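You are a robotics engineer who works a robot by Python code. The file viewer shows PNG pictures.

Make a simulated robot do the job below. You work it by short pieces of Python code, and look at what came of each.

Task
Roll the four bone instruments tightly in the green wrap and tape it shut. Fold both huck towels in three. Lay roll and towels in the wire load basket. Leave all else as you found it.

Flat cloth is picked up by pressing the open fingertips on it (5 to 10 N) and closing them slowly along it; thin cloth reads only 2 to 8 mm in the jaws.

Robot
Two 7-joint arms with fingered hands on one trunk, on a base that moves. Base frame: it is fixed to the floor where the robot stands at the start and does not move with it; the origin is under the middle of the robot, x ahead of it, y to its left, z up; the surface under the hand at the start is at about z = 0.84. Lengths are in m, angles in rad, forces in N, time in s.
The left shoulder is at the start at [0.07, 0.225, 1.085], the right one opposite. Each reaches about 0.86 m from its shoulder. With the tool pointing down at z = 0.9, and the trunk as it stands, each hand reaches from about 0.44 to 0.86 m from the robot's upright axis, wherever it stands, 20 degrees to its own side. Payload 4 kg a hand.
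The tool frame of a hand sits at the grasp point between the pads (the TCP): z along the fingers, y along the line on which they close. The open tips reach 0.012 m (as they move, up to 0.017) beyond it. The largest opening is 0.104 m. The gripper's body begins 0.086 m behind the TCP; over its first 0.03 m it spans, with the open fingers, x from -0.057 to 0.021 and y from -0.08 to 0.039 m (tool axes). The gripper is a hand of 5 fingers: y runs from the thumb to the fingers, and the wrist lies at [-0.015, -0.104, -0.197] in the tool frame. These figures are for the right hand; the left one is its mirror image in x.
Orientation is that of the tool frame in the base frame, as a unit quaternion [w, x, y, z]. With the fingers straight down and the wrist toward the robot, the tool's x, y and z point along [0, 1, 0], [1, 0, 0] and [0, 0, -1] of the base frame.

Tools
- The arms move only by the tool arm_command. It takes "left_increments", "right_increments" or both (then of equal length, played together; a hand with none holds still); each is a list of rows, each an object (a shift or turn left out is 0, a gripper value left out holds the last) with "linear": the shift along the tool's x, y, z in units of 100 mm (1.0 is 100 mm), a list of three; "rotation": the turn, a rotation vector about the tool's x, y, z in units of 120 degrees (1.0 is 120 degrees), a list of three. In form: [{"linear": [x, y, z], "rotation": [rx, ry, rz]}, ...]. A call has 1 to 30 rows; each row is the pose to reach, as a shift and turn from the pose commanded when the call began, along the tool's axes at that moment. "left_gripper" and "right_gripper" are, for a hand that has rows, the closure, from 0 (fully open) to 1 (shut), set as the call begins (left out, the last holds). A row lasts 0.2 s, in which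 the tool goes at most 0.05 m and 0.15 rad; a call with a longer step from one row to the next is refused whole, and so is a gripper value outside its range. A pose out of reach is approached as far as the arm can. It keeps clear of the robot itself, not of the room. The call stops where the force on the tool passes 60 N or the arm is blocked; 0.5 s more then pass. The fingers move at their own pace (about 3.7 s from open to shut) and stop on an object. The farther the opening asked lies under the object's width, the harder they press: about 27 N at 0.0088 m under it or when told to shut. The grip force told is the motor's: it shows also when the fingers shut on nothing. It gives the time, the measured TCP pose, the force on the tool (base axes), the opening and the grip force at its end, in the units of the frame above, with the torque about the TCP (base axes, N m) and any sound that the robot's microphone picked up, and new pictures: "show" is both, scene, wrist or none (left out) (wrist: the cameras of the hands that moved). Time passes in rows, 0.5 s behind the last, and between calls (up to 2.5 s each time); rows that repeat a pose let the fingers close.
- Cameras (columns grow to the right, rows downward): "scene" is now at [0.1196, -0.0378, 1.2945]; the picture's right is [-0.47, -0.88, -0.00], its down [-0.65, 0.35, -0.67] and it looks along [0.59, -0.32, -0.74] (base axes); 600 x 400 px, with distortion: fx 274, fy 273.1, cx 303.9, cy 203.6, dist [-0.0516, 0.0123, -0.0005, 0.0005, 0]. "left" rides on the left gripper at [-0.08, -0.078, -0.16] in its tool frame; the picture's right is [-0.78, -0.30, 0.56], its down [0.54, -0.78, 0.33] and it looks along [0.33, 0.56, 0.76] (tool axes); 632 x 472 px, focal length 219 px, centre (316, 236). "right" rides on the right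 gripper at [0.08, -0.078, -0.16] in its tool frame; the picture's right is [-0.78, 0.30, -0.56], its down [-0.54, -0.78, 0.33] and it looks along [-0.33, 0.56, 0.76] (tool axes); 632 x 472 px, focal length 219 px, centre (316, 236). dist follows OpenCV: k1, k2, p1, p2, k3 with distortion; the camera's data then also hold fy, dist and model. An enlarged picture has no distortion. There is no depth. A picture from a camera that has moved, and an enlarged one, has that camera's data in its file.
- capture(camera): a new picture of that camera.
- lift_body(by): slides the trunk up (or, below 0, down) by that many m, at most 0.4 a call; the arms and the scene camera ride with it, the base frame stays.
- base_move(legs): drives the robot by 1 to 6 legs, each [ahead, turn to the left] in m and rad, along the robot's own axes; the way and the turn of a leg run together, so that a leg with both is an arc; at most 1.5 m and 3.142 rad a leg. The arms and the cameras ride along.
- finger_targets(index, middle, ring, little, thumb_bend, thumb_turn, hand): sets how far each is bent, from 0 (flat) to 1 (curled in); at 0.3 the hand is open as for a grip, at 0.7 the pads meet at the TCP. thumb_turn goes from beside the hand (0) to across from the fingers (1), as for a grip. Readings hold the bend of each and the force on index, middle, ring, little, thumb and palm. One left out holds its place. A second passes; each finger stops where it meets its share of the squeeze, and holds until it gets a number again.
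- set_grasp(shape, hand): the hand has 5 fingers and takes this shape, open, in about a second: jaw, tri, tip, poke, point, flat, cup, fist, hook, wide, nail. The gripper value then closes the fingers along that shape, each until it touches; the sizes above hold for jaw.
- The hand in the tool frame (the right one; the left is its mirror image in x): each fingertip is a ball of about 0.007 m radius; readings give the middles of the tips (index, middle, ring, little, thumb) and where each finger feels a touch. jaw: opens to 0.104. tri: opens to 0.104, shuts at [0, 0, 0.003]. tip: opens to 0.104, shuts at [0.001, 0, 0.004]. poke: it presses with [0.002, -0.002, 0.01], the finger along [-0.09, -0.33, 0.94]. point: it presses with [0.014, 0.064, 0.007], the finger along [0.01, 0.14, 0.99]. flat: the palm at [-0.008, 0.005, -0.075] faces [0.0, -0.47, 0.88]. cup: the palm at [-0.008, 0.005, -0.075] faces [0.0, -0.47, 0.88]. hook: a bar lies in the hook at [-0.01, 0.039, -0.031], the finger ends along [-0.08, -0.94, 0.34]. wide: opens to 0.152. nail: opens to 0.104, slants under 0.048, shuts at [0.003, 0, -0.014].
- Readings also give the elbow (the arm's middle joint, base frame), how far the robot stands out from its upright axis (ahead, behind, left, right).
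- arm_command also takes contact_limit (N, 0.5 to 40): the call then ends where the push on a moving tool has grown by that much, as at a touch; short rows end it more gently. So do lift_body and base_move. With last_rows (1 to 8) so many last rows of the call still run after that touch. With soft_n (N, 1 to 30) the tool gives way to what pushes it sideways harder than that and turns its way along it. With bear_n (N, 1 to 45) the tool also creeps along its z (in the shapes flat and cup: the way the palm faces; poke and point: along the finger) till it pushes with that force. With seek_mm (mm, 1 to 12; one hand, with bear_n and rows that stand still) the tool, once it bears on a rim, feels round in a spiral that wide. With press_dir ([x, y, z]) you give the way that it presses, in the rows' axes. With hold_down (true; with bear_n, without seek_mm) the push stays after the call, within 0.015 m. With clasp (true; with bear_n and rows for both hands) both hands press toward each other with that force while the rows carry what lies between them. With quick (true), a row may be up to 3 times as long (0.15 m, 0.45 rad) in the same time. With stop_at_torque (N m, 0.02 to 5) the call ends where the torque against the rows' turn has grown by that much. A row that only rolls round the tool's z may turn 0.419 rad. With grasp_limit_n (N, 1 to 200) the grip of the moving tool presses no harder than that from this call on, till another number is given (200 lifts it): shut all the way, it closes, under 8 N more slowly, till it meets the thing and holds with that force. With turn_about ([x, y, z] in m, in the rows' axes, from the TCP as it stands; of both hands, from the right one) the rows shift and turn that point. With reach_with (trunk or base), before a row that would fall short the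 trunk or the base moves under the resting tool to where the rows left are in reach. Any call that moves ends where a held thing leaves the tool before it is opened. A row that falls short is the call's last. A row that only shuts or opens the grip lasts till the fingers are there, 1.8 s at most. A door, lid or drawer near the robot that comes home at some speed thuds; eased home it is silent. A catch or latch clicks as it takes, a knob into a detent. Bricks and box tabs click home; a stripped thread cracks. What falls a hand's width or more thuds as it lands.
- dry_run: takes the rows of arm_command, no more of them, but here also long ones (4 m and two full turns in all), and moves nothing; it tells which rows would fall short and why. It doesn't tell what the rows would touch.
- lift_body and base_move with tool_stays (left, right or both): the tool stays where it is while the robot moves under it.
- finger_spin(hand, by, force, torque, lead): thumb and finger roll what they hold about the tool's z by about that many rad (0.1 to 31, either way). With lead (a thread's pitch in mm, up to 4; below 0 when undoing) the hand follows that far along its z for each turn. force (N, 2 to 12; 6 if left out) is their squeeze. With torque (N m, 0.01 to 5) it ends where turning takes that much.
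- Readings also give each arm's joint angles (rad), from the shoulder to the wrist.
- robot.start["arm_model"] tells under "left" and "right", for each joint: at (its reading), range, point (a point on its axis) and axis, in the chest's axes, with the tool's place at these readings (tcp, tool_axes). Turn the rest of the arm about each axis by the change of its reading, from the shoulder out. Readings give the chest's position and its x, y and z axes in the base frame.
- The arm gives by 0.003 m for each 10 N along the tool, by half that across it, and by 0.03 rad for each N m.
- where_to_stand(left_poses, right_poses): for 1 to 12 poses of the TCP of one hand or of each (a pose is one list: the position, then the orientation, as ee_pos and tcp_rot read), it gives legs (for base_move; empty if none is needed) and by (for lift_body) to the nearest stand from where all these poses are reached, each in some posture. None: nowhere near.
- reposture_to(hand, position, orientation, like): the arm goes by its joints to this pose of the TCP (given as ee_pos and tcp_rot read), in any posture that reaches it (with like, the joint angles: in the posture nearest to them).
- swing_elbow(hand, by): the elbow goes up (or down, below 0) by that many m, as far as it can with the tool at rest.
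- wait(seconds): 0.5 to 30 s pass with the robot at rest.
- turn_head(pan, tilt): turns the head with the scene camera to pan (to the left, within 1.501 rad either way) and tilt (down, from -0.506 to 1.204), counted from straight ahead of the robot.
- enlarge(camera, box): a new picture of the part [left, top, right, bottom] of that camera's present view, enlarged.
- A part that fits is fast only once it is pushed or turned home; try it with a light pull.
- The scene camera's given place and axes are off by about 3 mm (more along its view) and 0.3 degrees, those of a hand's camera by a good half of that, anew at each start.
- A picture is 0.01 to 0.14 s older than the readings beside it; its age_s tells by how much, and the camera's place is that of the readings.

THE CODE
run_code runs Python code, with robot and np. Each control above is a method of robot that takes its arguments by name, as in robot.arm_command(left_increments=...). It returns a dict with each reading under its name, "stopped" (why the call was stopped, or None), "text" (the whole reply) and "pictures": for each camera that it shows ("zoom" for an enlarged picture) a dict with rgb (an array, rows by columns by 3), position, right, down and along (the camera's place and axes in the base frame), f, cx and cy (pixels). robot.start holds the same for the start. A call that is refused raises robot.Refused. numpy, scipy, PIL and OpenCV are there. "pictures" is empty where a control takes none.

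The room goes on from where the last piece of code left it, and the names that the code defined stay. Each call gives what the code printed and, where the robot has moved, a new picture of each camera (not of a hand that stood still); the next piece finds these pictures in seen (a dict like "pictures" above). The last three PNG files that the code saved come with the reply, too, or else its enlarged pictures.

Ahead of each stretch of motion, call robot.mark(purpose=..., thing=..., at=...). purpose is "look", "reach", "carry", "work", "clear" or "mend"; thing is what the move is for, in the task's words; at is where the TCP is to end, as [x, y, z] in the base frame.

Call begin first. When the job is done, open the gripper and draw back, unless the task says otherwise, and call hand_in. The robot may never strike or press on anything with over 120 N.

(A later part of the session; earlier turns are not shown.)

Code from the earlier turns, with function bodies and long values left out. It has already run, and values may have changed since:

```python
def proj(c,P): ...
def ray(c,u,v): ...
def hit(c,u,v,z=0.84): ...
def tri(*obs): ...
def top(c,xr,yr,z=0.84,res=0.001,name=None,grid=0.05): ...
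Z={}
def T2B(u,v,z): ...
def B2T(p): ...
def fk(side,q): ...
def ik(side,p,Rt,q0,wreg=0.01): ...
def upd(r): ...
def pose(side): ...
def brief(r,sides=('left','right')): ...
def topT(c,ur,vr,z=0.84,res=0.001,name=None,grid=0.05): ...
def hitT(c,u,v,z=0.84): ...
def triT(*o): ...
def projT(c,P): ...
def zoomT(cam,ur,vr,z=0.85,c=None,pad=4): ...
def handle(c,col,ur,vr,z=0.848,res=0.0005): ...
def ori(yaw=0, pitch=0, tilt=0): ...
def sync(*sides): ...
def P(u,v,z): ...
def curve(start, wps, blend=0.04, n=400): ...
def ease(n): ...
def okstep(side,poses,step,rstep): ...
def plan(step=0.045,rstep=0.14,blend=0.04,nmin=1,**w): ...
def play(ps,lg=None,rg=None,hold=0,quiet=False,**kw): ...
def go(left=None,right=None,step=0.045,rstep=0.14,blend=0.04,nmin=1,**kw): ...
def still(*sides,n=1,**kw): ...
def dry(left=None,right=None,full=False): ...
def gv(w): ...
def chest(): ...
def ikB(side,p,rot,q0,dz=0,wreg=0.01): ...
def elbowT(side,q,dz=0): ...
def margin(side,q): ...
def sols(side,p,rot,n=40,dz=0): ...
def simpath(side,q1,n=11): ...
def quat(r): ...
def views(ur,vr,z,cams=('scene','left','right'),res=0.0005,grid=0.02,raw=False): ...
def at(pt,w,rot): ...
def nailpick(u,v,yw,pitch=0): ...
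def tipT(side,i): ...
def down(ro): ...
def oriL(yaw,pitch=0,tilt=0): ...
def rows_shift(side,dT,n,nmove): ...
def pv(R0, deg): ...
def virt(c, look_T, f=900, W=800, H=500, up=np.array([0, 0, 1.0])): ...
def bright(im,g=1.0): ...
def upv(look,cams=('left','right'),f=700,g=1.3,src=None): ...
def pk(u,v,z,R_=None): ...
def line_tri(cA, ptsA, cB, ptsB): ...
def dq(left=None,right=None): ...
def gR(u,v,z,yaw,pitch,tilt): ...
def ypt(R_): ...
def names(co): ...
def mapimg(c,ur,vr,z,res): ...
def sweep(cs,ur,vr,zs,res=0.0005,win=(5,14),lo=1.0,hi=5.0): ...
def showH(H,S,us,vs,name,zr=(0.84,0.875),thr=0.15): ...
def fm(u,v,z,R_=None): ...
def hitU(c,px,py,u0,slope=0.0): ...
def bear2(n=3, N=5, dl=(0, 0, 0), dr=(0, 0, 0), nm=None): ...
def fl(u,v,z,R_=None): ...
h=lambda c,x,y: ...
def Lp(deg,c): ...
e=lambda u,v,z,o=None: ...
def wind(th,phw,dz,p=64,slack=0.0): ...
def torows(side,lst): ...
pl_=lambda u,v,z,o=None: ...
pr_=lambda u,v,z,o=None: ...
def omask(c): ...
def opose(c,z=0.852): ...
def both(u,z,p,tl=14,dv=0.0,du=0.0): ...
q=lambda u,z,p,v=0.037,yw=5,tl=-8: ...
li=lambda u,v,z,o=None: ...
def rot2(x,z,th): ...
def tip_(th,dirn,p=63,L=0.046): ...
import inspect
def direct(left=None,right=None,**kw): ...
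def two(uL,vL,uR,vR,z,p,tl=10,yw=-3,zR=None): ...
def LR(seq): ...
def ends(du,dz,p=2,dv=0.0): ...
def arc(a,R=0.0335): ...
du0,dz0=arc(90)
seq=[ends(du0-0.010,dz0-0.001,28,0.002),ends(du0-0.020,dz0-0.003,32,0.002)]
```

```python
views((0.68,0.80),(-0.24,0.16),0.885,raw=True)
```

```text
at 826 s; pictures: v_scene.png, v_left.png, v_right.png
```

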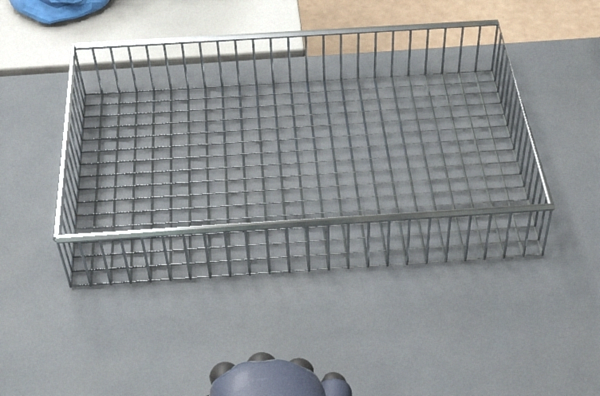

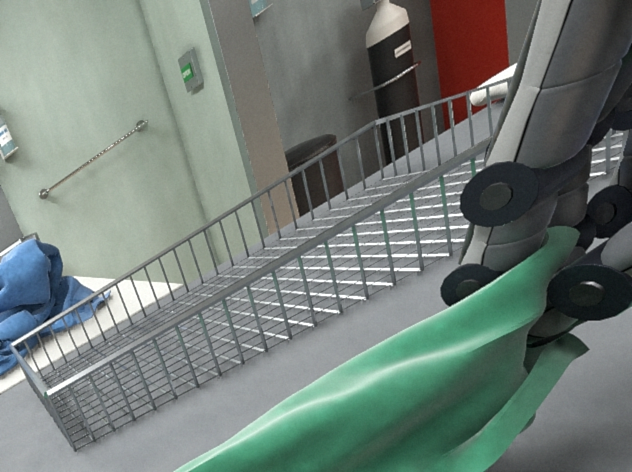

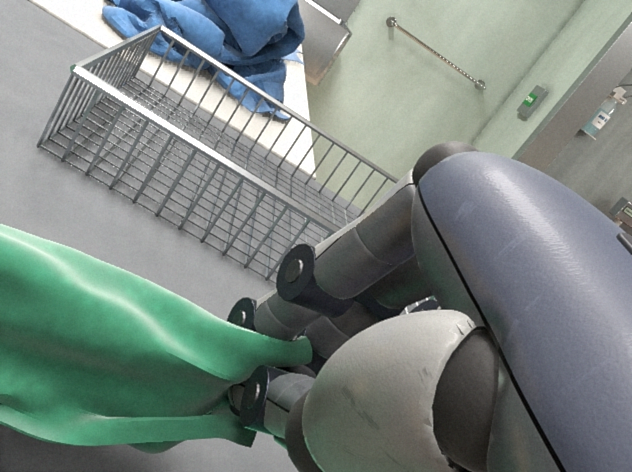

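```python
c1=triT((Z['scene'],55,238),(Z['left'],44,394),(Z['right'],73,68)); print('near-left top',c1)
print('near-left foot',triT((Z['scene'],72,288),(Z['left'],75,451),(Z['right'],39,147)))
print('far-left top',triT((Z['scene'],75,48),(Z['left'],12,346),(Z['right'],161,28)))
print('far-right top',triT((Z['scene'],498,23),(Z['left'],377,121)))
zr=c1[0][2]
print('near-right top',hitT(Z['scene'],552,207,zr),'near-left (scene)',hitT(Z['scene'],55,238,zr))
print('near-right foot',hitT(Z['scene'],545,255,0.841),hitT(Z['scene'],72,288,0.841))
def roll(u,v,z,p,yw=0,half=0.1065):
    c,s=np.cos(np.radians(yw)),np.sin(np.radians(yw))
    return (P(u-s*half,v+c*half,z),ori(yw-1,p,8)),(P(u+s*half,v-c*half,z),ori(yw-4,p,-8))
print([B2T(x[0]) for x in roll(0.5077,0.1266,0.896,32,5)])
seq=[roll(0.55,0.10,0.935,32,4),roll(0.68,0.02,0.958,32,1),roll(0.775,0.0,0.955,32,0),roll(0.775,0.0,0.925,32,0),roll(0.70,0.0,0.922,32,0)]
print(dq(**LR(seq)))
```

```text
near-left top (array([0.7069, 0.1403, 0.8919]), array([0.004 , 0.0025, 0.0026]))
near-left foot (array([0.7052, 0.1384, 0.8432]), array([0.0045, 0.003 , 0.0032]))
far-left top (array([0.928 , 0.1341, 0.8929]), array([0.0037, 0.003 , 0.0033]))
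far-right top (array([ 0.931 , -0.2238,  0.8889]), array([0.0005, 0.0005]))
near-right top [ 0.7004 -0.2199  0.8919] near-left (scene) [0.7053 0.1361 0.8919]
near-right foot [ 0.7026 -0.223   0.841 ] [0.7051 0.1343 0.841 ]
[array([0.4984, 0.2327, 0.896 ]), array([0.517 , 0.0205, 0.896 ])]
every row is in reach
at 826 s; pictures: scene
```

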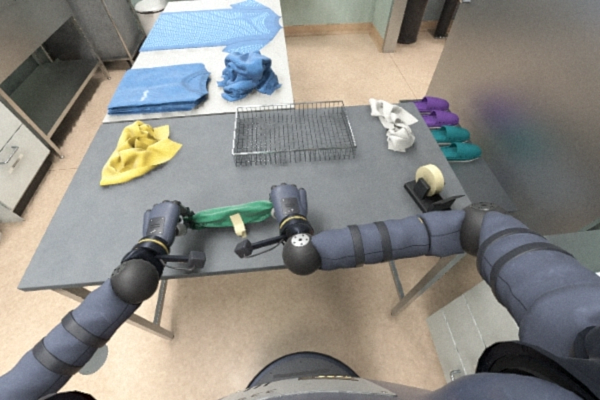

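```python
sync()
seq=[roll(0.53,0.115,0.930,32,4.5),roll(0.64,0.04,0.966,32,1),roll(0.765,0.0,0.966,32,-0.7),roll(0.772,0.0,0.932,32,-0.7)]
robot.mark(purpose='work',thing='tape',at=list(map(float,seq[-1][1][0])))
r=go(**LR(seq),step=0.018,rstep=0.05,grasp_limit_n=20,blend=0.02)
views((0.68,0.80),(-0.06,0.06),0.895,raw=True)
```

```text
t 830.9 stopped None
  left T [0.7728 0.1057 0.9317] F [-2.0, -1.6, -0.2] w 0.0 g 19.5 ff [0.0, 0.0, 0.0, 0.0, 0.0, 0.0] q [0.785, 0.265, -0.73, 1.185, 0.007, -0.604, 0.831]
  right T [ 0.7709 -0.1068  0.9316] F [-4.6, 1.2, -0.6] w 0.0 g 20.0 ff [0.0, 0.0, 0.1, 0.1, 0.1, 0.0] q [1.145, 0.408, -1.47, 1.196, -0.033, -0.745, 1.613]
at 831 s; pictures: scene, right, left, v_scene.png, v_left.png, v_right.png
```

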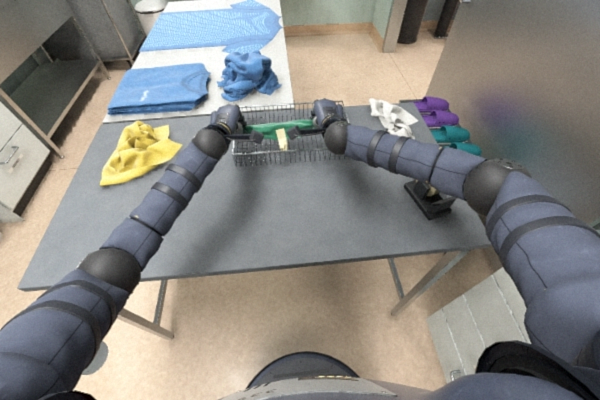

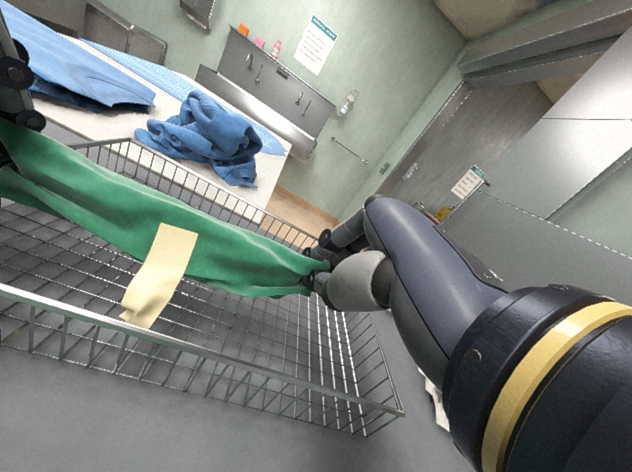

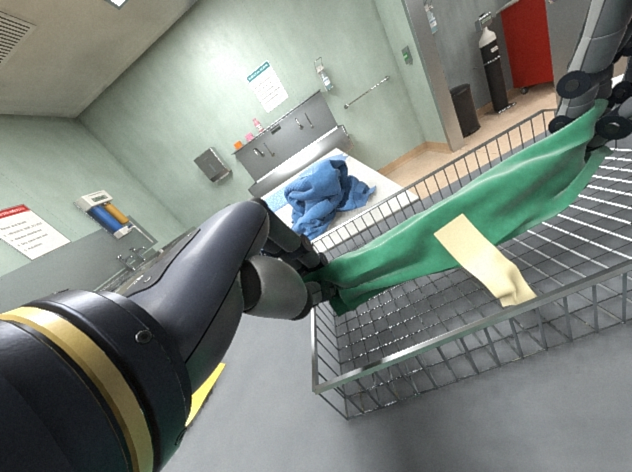

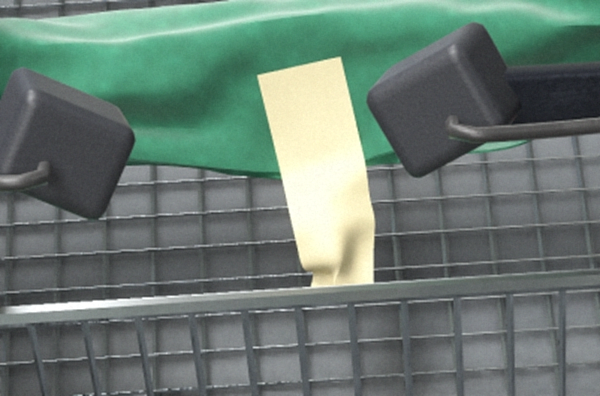

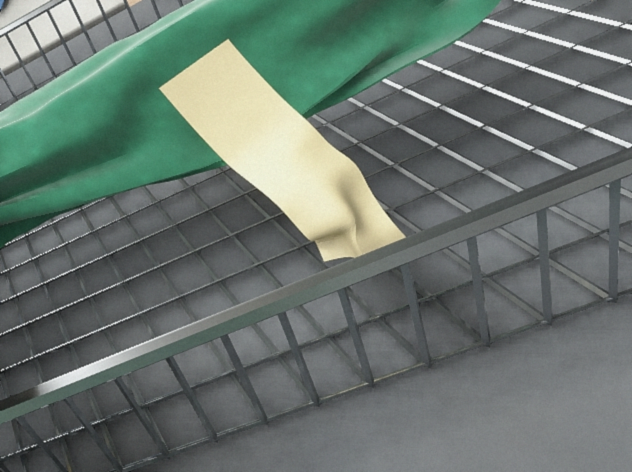

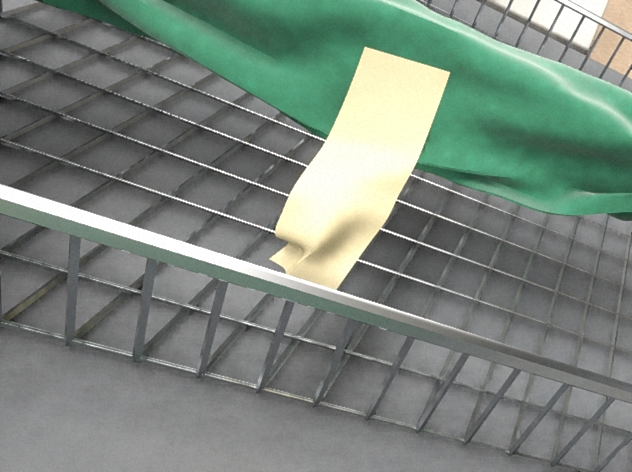

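```python
for n_,a,b in (('tipL',(324,262),(269,259)),('rootR',(306,118),(417,162)),('rootL',(223,162),(327,139)),('endR',(227,39),(450,73)),('endL',(159,89),(365,47)),('kneeR',(357,165),(387,222))):
    print(n_,triT((Z['left'],*a),(Z['right'],*b)))
# rim: line through two points in each picture (top inner edge)
def plane(c,p,q):
    d1=np.array(ray(c,*p)); d2=np.array(ray(c,*q)); n=np.cross(d1,d2); n/=np.linalg.norm(n); return n,n@np.array(c['position'])
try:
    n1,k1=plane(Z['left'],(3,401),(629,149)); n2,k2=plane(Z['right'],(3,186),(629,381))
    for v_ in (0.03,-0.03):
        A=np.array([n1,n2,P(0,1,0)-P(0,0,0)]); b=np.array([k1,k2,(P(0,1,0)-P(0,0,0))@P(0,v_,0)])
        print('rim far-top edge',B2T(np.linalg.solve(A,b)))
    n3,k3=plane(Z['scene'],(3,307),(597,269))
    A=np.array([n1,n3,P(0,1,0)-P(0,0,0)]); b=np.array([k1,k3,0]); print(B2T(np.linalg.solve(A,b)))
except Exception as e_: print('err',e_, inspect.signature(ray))
```

```text
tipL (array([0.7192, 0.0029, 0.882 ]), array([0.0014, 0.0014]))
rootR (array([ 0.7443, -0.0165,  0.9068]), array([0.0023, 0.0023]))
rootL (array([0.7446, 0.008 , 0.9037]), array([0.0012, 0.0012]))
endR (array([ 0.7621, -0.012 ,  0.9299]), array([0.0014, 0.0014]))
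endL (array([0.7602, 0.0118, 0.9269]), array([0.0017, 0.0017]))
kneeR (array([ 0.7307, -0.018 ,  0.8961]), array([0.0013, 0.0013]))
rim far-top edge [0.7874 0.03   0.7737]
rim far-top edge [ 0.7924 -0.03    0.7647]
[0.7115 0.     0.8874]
at 831 s; pictures: none, as the robot has not moved
```

```python
sync()
seq=[roll(0.770,0.0,0.9265,32,-0.7),roll(0.740,0.0,0.9265,32,-0.7)]
r=go(**LR(seq),step=0.005,rstep=0.05,grasp_limit_n=20,blend=0.002)
views((0.68,0.76),(-0.06,0.06),0.895,raw=True)
```

```text
t 833.4 stopped None
  left T [0.7411 0.1068 0.9267] F [-0.9, -1.1, 0.4] w 0.0 g 19.9 ff [0.0, 0.1, 0.0, 0.0, 0.0, 0.1] q [0.707, 0.326, -0.737, 1.346, -0.017, -0.665, 0.867]
  right T [ 0.7386 -0.1063  0.9265] F [-0.5, -0.3, -3.0] w 0.0 g 19.7 ff [0.1, 0.0, 0.0, 0.1, 0.0, 0.0] q [1.114, 0.473, -1.482, 1.356, -0.072, -0.845, 1.658]
at 833 s; pictures: scene, right, left, v_scene.png, v_left.png, v_right.png
```

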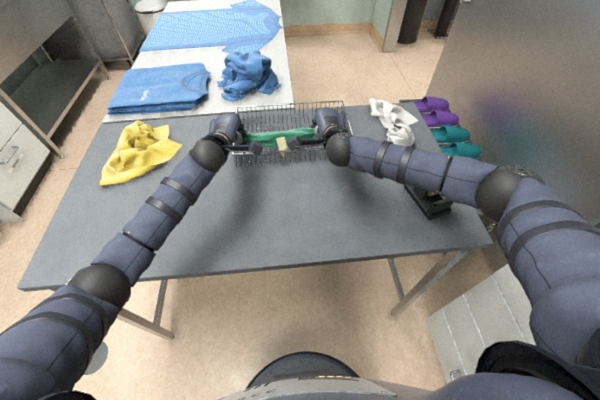

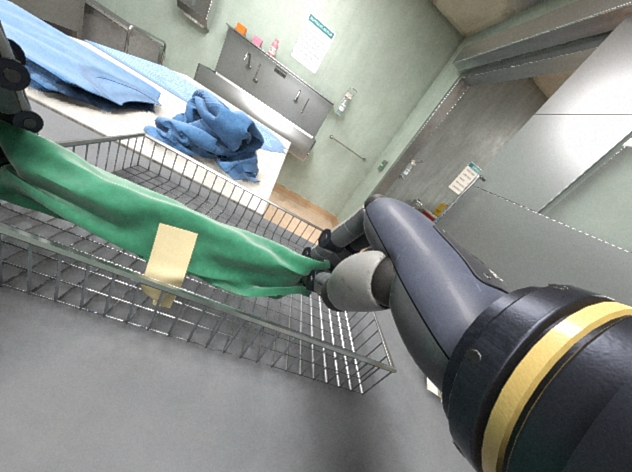

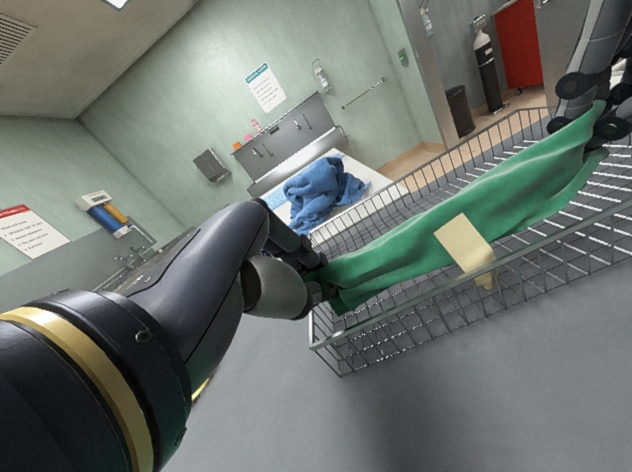

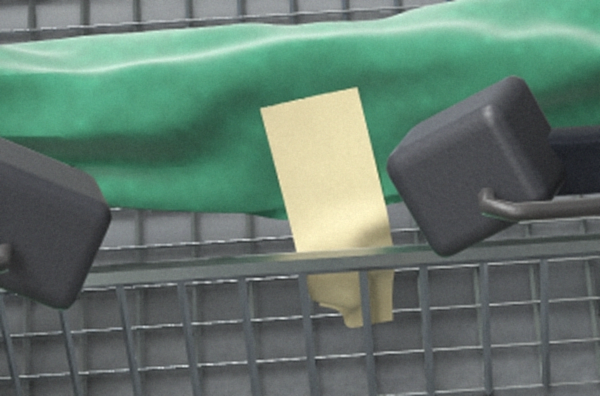

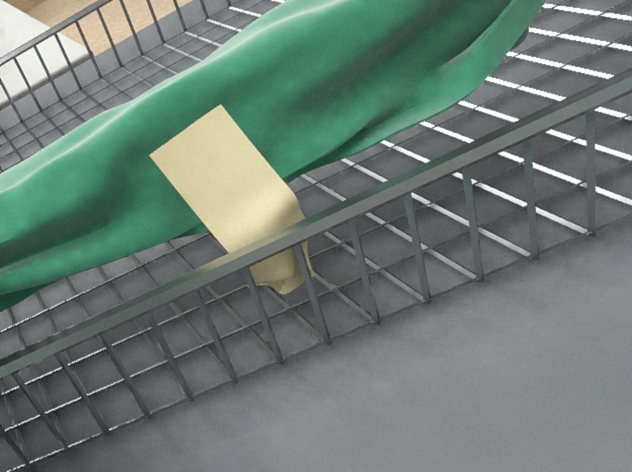

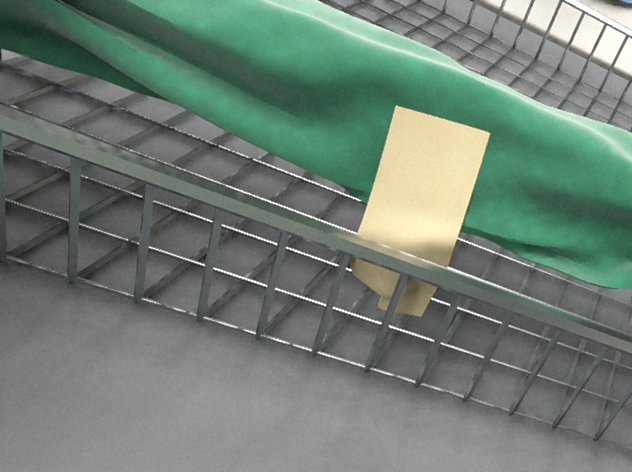

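```python
sync()
seq=[roll(0.730,0.0,0.9205,32,-0.7),roll(0.720,0.0,0.916,32,-0.7),roll(0.703,0.0,0.9145,32,-0.7)]
robot.mark(purpose='work',thing='tape',at=list(map(float,seq[-1][1][0])))
r=go(**LR(seq),step=0.004,rstep=0.05,grasp_limit_n=20,blend=0.002)
views((0.66,0.74),(-0.06,0.06),0.893,raw=True)
```

```text
t 836.8 stopped None
  left T [0.7042 0.1065 0.9147] F [-2.0, 0.6, 0.4] w 0.0 g 20.1 ff [0.1, 0.0, 0.0, 0.0, 0.0, 0.1] q [0.597, 0.354, -0.712, 1.494, -0.094, -0.726, 0.899]
  right T [ 0.7018 -0.1065  0.9152] F [0.9, -1.4, -1.6] w 0.0 g 20.0 ff [0.0, 0.0, 0.0, 0.0, 0.0, 0.0] q [1.056, 0.534, -1.475, 1.503, -0.126, -0.92, 1.669]
at 837 s; pictures: scene, right, left, v_scene.png, v_left.png, v_right.png
```

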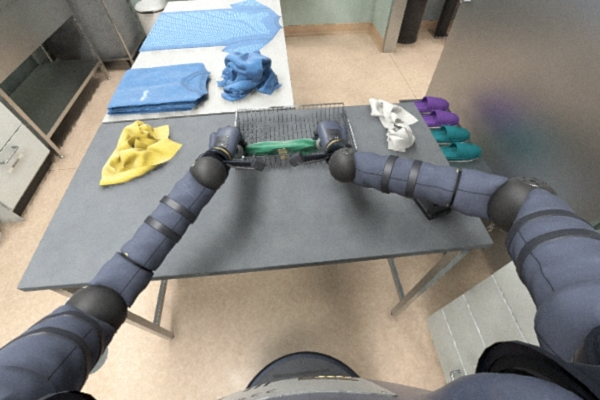

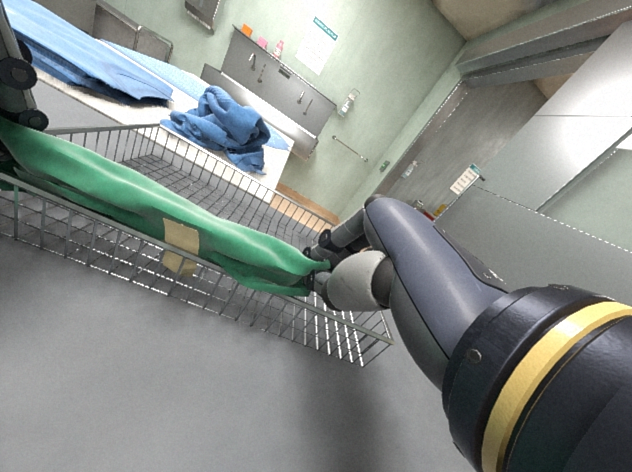

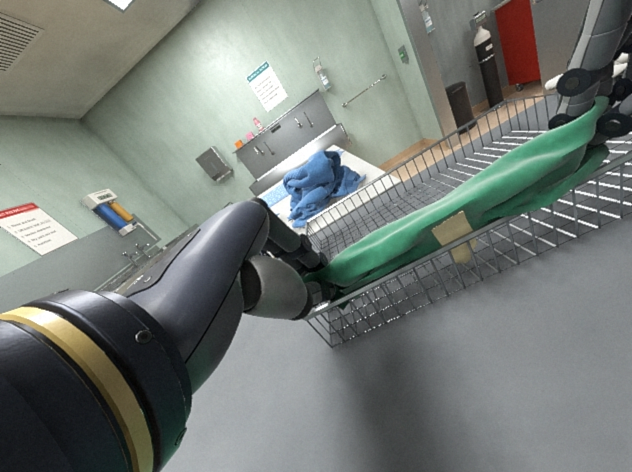

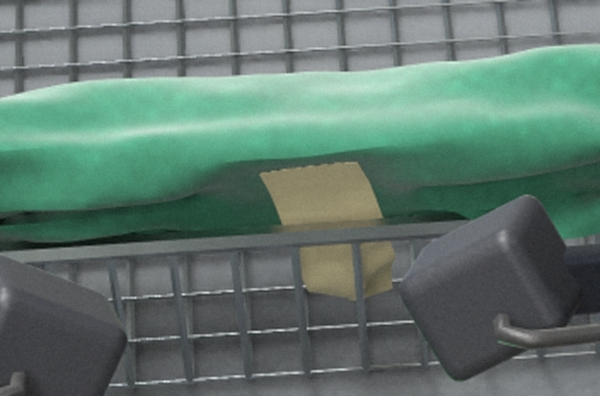

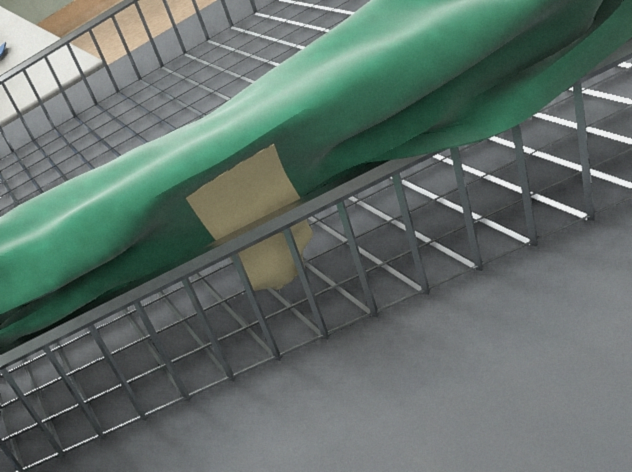

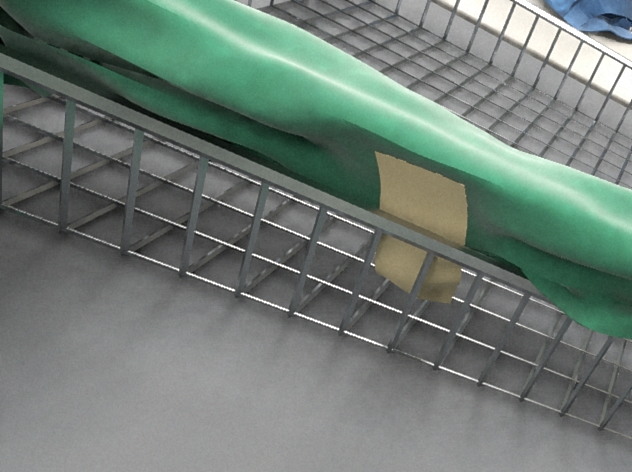

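```python
sync()
seq=[roll(0.693,0.0,0.916,22,-0.7),roll(0.683,0.0,0.916,12,-0.7)]
robot.mark(purpose='work',thing='tape',at=list(map(float,seq[-1][1][0])))
r=go(**LR(seq),step=0.003,rstep=0.05,grasp_limit_n=20,blend=0.002)
views((0.65,0.74),(-0.12,0.16),0.893,raw=True)
```

```text
t 839.0 stopped None
  left T [0.6844 0.1065 0.9163] F [-1.5, -1.0, -1.2] w 0.0 g 20.1 ff [0.0, 0.0, 0.1, 0.0, 0.0, 0.1] q [0.763, 0.377, -0.764, 1.475, 0.332, -1.059, 0.744]
  right T [ 0.6815 -0.1066  0.9154] F [-0.7, -0.4, -0.3] w 0.0 g 20.2 ff [0.1, 0.0, 0.0, 0.0, 0.0, 0.0] q [1.206, 0.534, -1.499, 1.489, 0.461, -0.981, 1.389]
at 839 s; pictures: scene, right, left, v_scene.png, v_left.png, v_right.png
```

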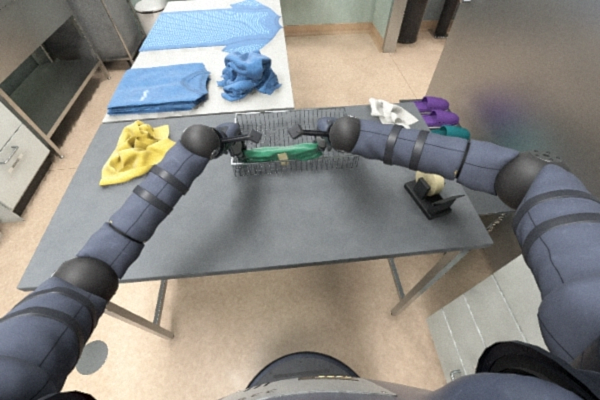

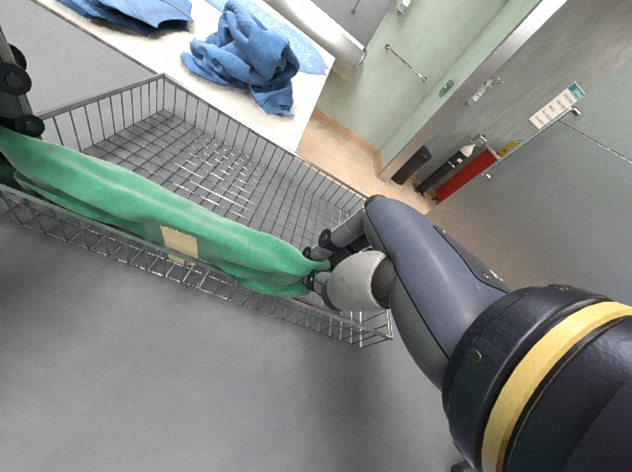

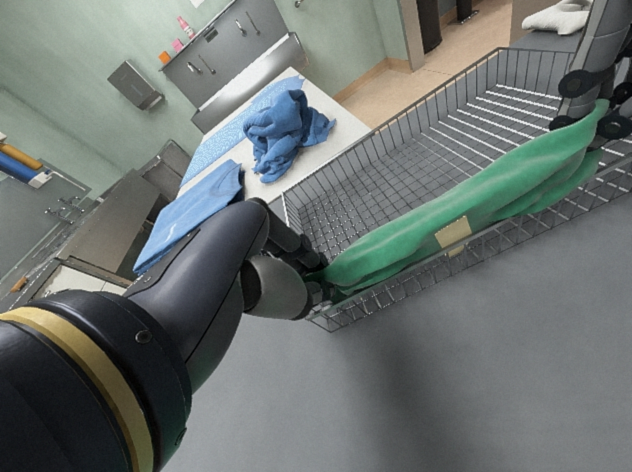

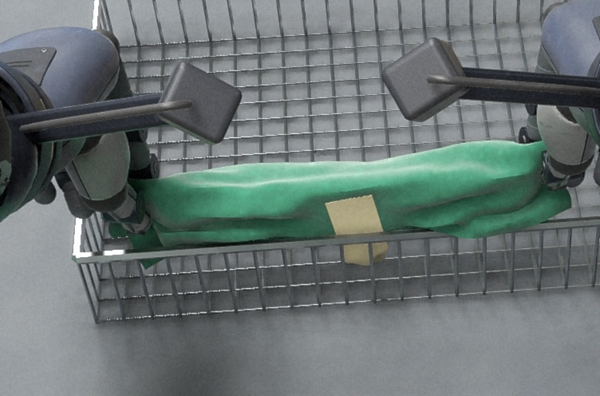

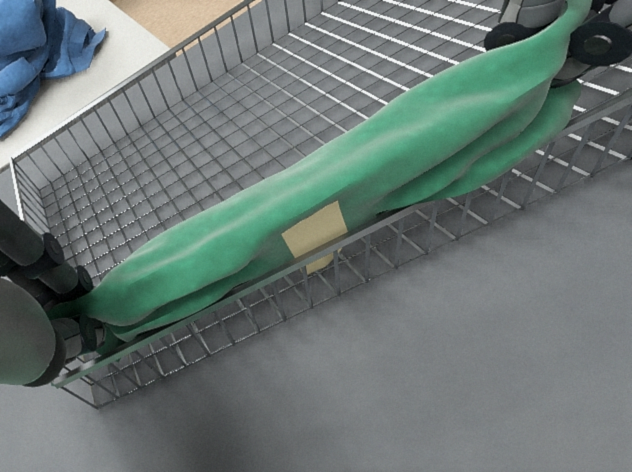

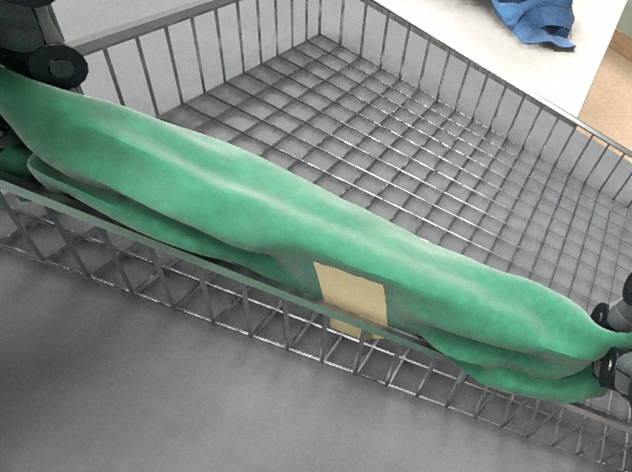

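```python
print('rim corner',hitT(Z['scene'],76,259,0.8905))
sync()
seq=[roll(0.686,0.0,0.921,14,-0.7),roll(0.688,0.0,0.927,18,-0.7)]
robot.mark(purpose='mend',thing='roll',at=list(map(float,seq[-1][1][0])))
r=go(**LR(seq),step=0.003,rstep=0.05,grasp_limit_n=20,blend=0.002)
views((0.64,0.73),(-0.12,0.16),0.893,raw=True)
```

```text
rim corner [0.6658 0.1358 0.8905]
t 841.0 stopped None
  left T [0.689  0.1068 0.9272] F [-1.8, -1.1, 0.3] w 0.0 g 20.2 ff [0.1, 0.1, 0.0, 0.0, 0.0, 0.1] q [0.73, 0.389, -0.756, 1.518, 0.244, -0.995, 0.777]
  right T [ 0.6858 -0.1067  0.9278] F [-1.5, 3.0, -2.6] w 0.0 g 20.3 ff [0.1, 0.0, 0.0, 0.0, 0.0, 0.0] q [1.18, 0.553, -1.487, 1.538, 0.311, -0.976, 1.459]
at 841 s; pictures: scene, right, left, v_scene.png, v_left.png, v_right.png
```

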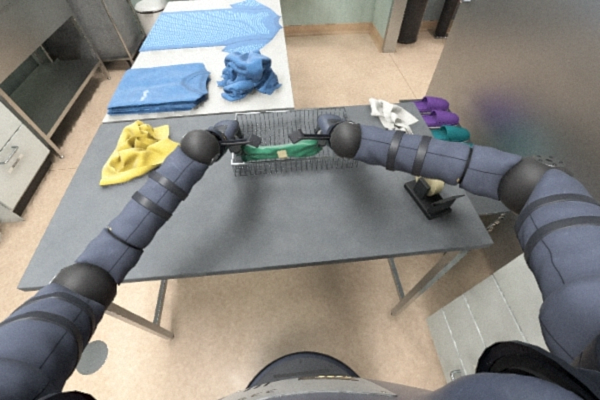

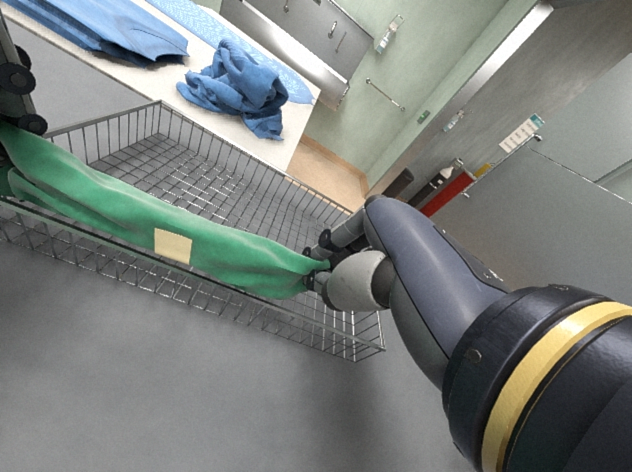

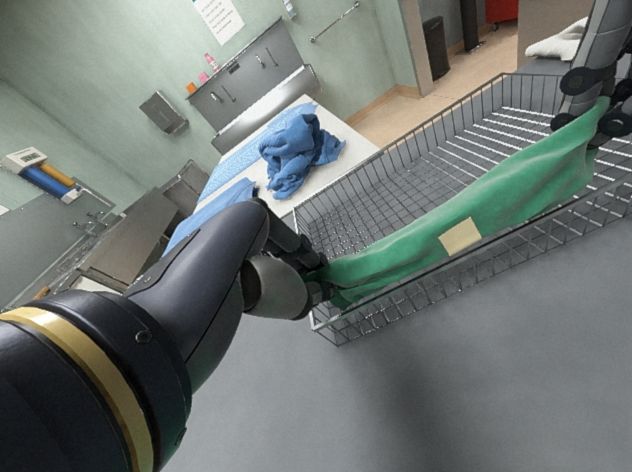

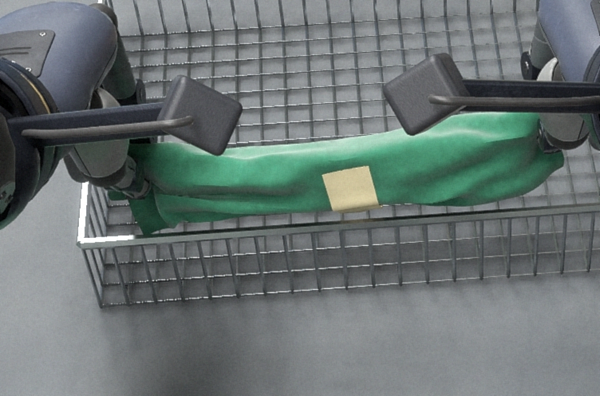

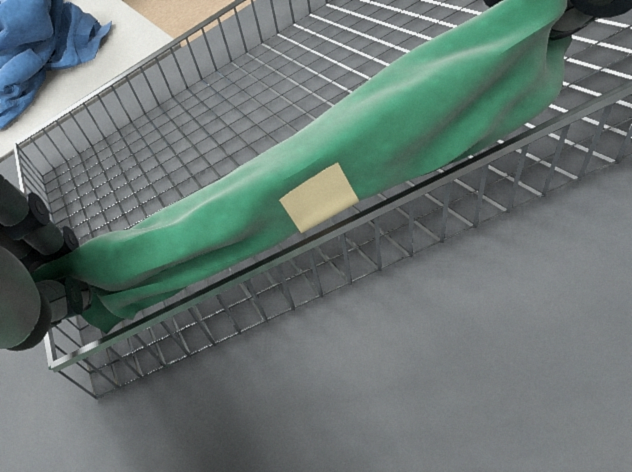

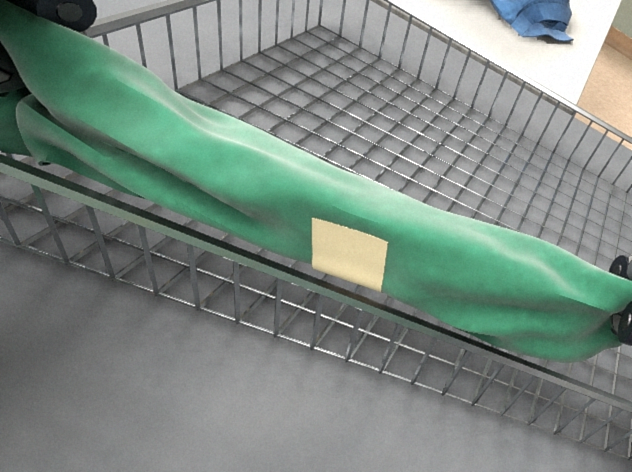

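```python
for n_,a,b in (('endL',(279,199),(311,217)),('endR',(339,162),(388,241))):
    print(n_,triT((Z['left'],*a),(Z['right'],*b)))
sync()
seq=[roll(0.685,0.0,0.950,28,-0.7),roll(0.620,-0.035,0.952,48,0),roll(0.575,-0.06,0.935,62,0)]
print(dq(**LR(seq)))
robot.mark(purpose='carry',thing='roll',at=list(map(float,roll(0.55,-0.06,0.862,10,0)[1][0])))
r=go(**LR(seq),step=0.015,rstep=0.08,grasp_limit_n=20,blend=0.015)
views((0.53,0.62),(-0.17,0.05),0.912,raw=True)
```

```text
endL (array([0.6681, 0.0127, 0.929 ]), array([0.0013, 0.0013]))
endR (array([ 0.6683, -0.0112,  0.9322]), array([0.0017, 0.0017]))
every row is in reach
t 844.2 stopped None
  left T [0.5747 0.0464 0.9339] F [-0.1, -0.1, 0.0] w 0.0 g 19.7 ff [0.0, 0.1, 0.0, 0.0, 0.0, 0.0] q [0.087, 0.23, -0.667, 1.766, -1.447, -0.56, 1.672]
  right T [ 0.575  -0.1662  0.9346] F [-0.1, -0.6, -0.2] w 0.0 g 19.8 ff [0.0, 0.1, 0.0, 0.1, 0.0, 0.0] q [0.77, 0.812, -1.595, 1.857, -1.058, -1.26, 2.105]
at 844 s; pictures: scene, right, left, v_scene.png, v_left.png, v_right.png
```

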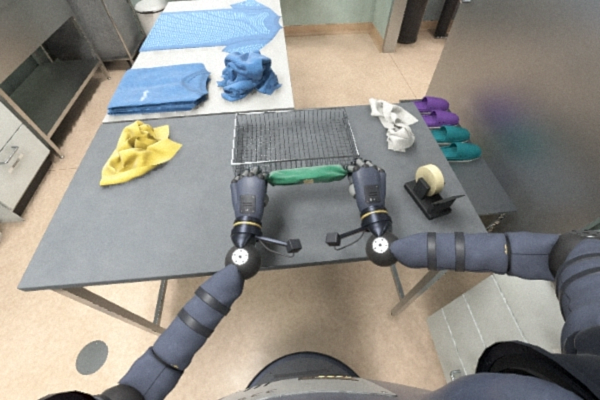

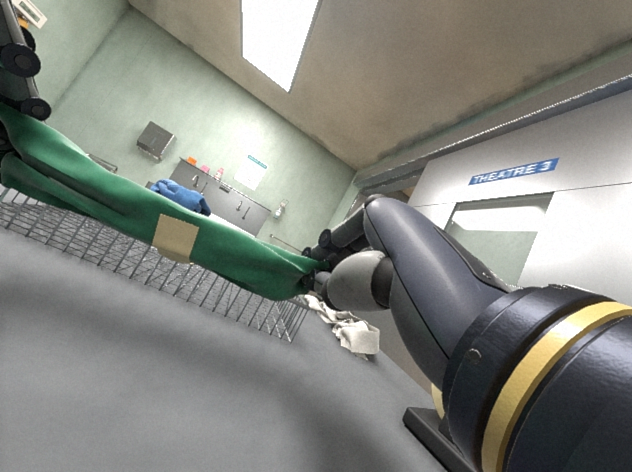

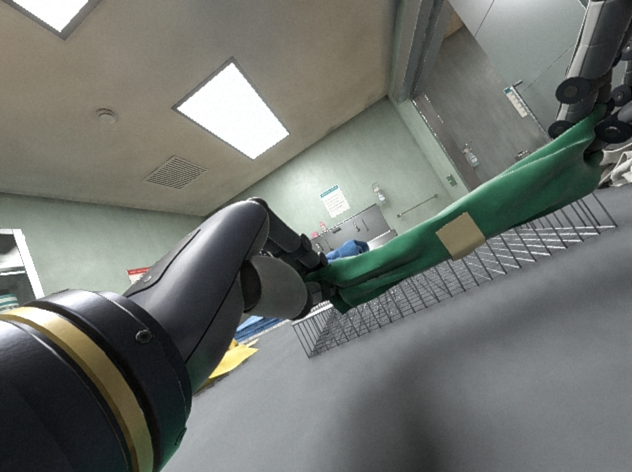

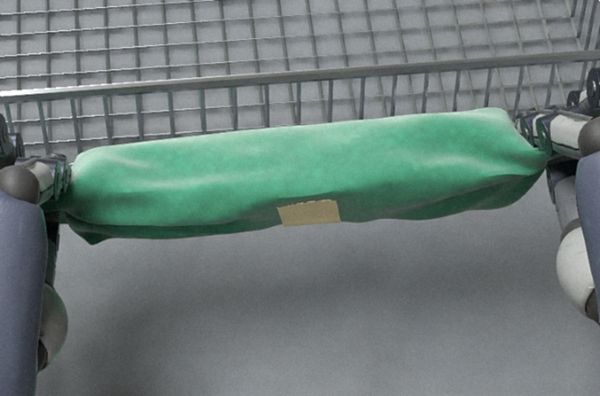

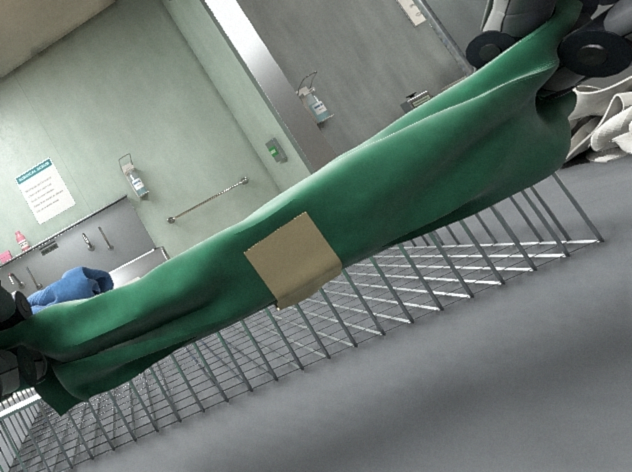

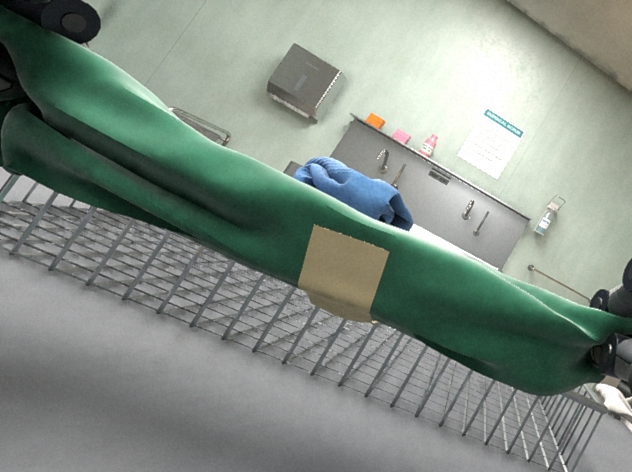

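```python
sync()
seq=[roll(0.562,-0.065,0.900,30,0),roll(0.553,-0.07,0.875,8,0),roll(0.548,-0.07,0.860,4,0)]
print(dq(**LR(seq)))
robot.mark(purpose='carry',thing='roll',at=list(map(float,seq[-1][1][0])))
r=go(**LR(seq),step=0.012,rstep=0.10,grasp_limit_n=20,blend=0.01)
robot.mark(purpose='clear',thing='roll',at=list(map(float,P(0.548,-0.19,0.905))))
r=still('left','right',n=4,lg=gv(0.032),rg=gv(0.032))
seq=[roll(0.548,-0.07,0.880,4,0,half=0.112),roll(0.548,-0.07,0.915,4,0,half=0.118)]
r=go(**LR(seq),step=0.015)
views((0.49,0.61),(-0.21,0.07),0.855,raw=True)
for c in ('scene',):
    topT(Z[c],(0.48,0.62),(-0.22,0.08),z=0.852,res=0.0003,name=f't_{c}.png',grid=0.01)
```

```text
every row is in reach
t 847.9 stopped None
  left T [0.5489 0.0362 0.86  ] F [-2.0, -1.5, 1.4] w 0.0 g 20.1 ff [0.1, 0.0, 0.0, 0.0, 0.1, 0.0] q [0.403, 0.195, -0.67, 1.787, 0.04, -1.337, 0.754]
  right T [ 0.5487 -0.1766  0.8597] F [-0.7, 1.1, 0.9] w 0.0 g 20.4 ff [0.0, 0.0, 0.0, 0.0, 0.0, 0.1] q [1.084, 0.874, -1.576, 1.895, 0.421, -0.986, 1.497]
t 849.3 stopped None
  left T [0.5476 0.0368 0.8601] F [-0.2, -0.8, 0.0] w 0.0336 g 0.0 ff [0.1, 0.0, 0.0, 0.0, 0.1, 0.1] q [0.412, 0.206, -0.681, 1.789, 0.054, -1.346, 0.764]
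  right T [ 0.5478 -0.1767  0.8594] F [-0.6, 0.3, -0.1] w 0.0328 g 0.1 ff [0.1, 0.1, 0.1, 0.1, 0.0, 0.0] q [1.089, 0.871, -1.58, 1.895, 0.435, -0.997, 1.489]
t 850.6 stopped None
  left T [0.5486 0.0487 0.9152] F [-2.4, 0.7, 0.6] w 0.0336 g 0.1 ff [0.1, 0.1, 0.0, 0.1, 0.1, 0.1] q [0.475, 0.215, -0.627, 1.89, 0.126, -1.491, 0.731]
  right T [ 0.5479 -0.1873  0.9148] F [-0.7, -1.0, -1.9] w 0.0324 g 0.2 ff [0.0, 0.0, 0.0, 0.0, 0.0, 0.0] q [1.192, 0.939, -1.553, 1.991, 0.557, -1.054, 1.429]
at 851 s; pictures: scene, right, left, v_left.png, v_right.png, t_scene.png
```

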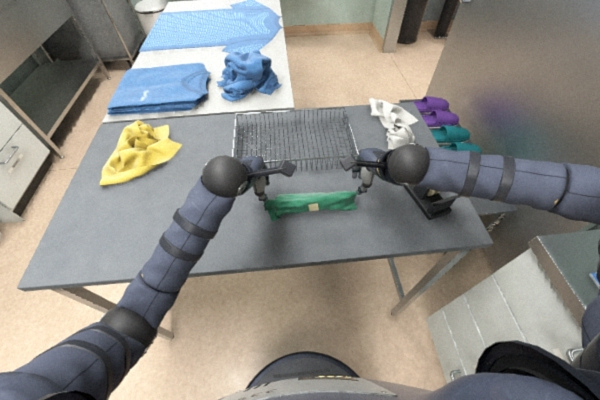

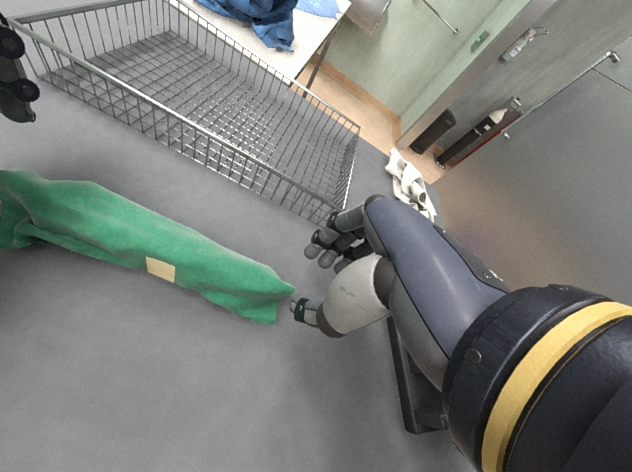

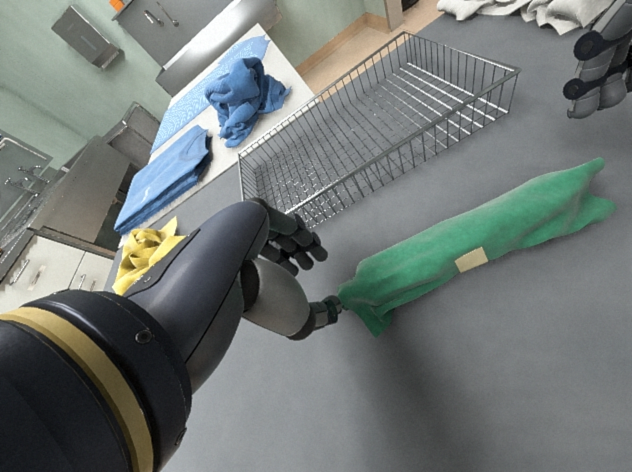

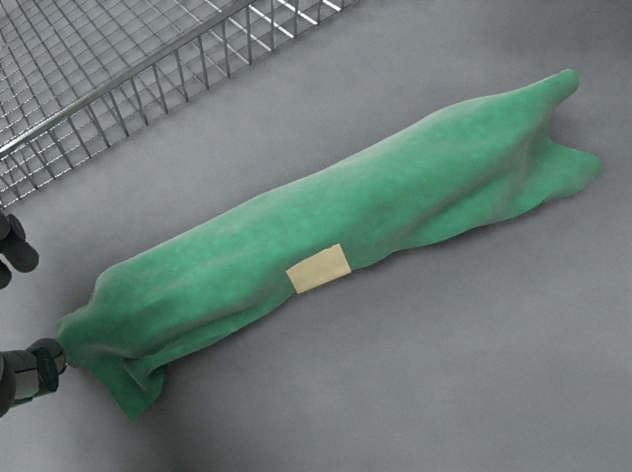

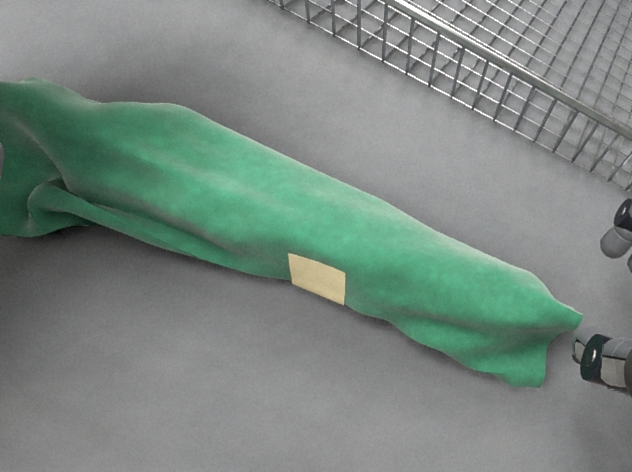

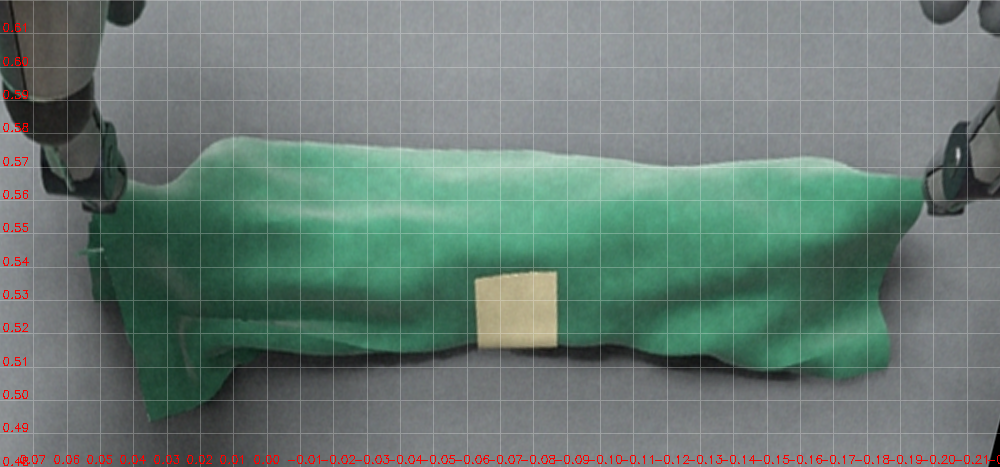

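```python
views((0.64,0.92),(-0.25,0.17),0.885,raw=True,cams=('scene',))
```

```text
at 851 s; pictures: v_scene.png
```

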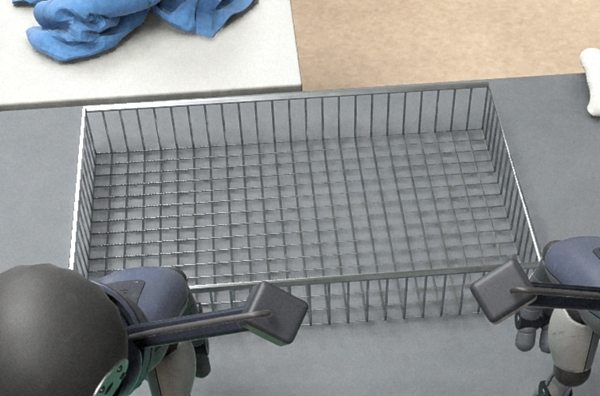

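```python
print(hitT(Z['scene'],84,109,0.8919),hitT(Z['scene'],488,84,0.8919),hitT(Z['scene'],200,287,0.8919),hitT(Z['scene'],490,268,0.8919))
sync()
def bk(u,z): return (P(u,0.055,z),ori(0,0,6)),(P(u,-0.150,z),ori(0,0,-6))
robot.mark(purpose='mend',thing='wire load basket',at=list(map(float,P(0.668,-0.150,0.868))))
r=go(**LR([bk(0.605,0.900),bk(0.620,0.868)]),step=0.02,lg=gv(0.012),rg=gv(0.012),blend=0.015)
r=go(**LR([bk(0.660,0.868)]),step=0.007)
views((0.64,0.92),(-0.25,0.17),0.885,raw=True,cams=('scene',))
```

```text
[0.8909 0.1335 0.8919] [ 0.8901 -0.2216  0.8919] [0.6662 0.0388 0.8919] [ 0.6636 -0.1796  0.8919]
t 852.5 stopped None
  left T [0.619  0.0548 0.8676] F [-0.9, 1.2, 0.3] w 0.0092 g 0.0 ff [0.1, 0.1, 0.1, 0.0, 0.1, 0.0] q [0.665, 0.22, -0.738, 1.496, 0.244, -1.309, 0.757]
  right T [ 0.6208 -0.1501  0.8694] F [-4.0, 1.0, 1.6] w 0.01 g 0.0 ff [0.0, 2.1, 0.0, 0.0, 0.0, 0.2] q [1.201, 0.672, -1.573, 1.574, 0.695, -0.939, 1.227]
t 854.5 stopped None
  left T [0.6606 0.0554 0.8682] F [-4.3, 0.4, 1.0] w 0.0112 g 0.1 ff [0.0, 0.7, 0.0, 0.1, 0.1, 0.1] q [0.754, 0.164, -0.721, 1.306, 0.269, -1.237, 0.707]
  right T [ 0.6598 -0.1511  0.8664] F [-3.2, -0.2, 0.4] w 0.0112 g 0.0 ff [0.0, 0.4, 0.1, 0.1, 0.0, 0.1] q [1.239, 0.593, -1.592, 1.388, 0.803, -0.862, 1.112]
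at 854 s; pictures: scene, right, left, v_scene.png
```

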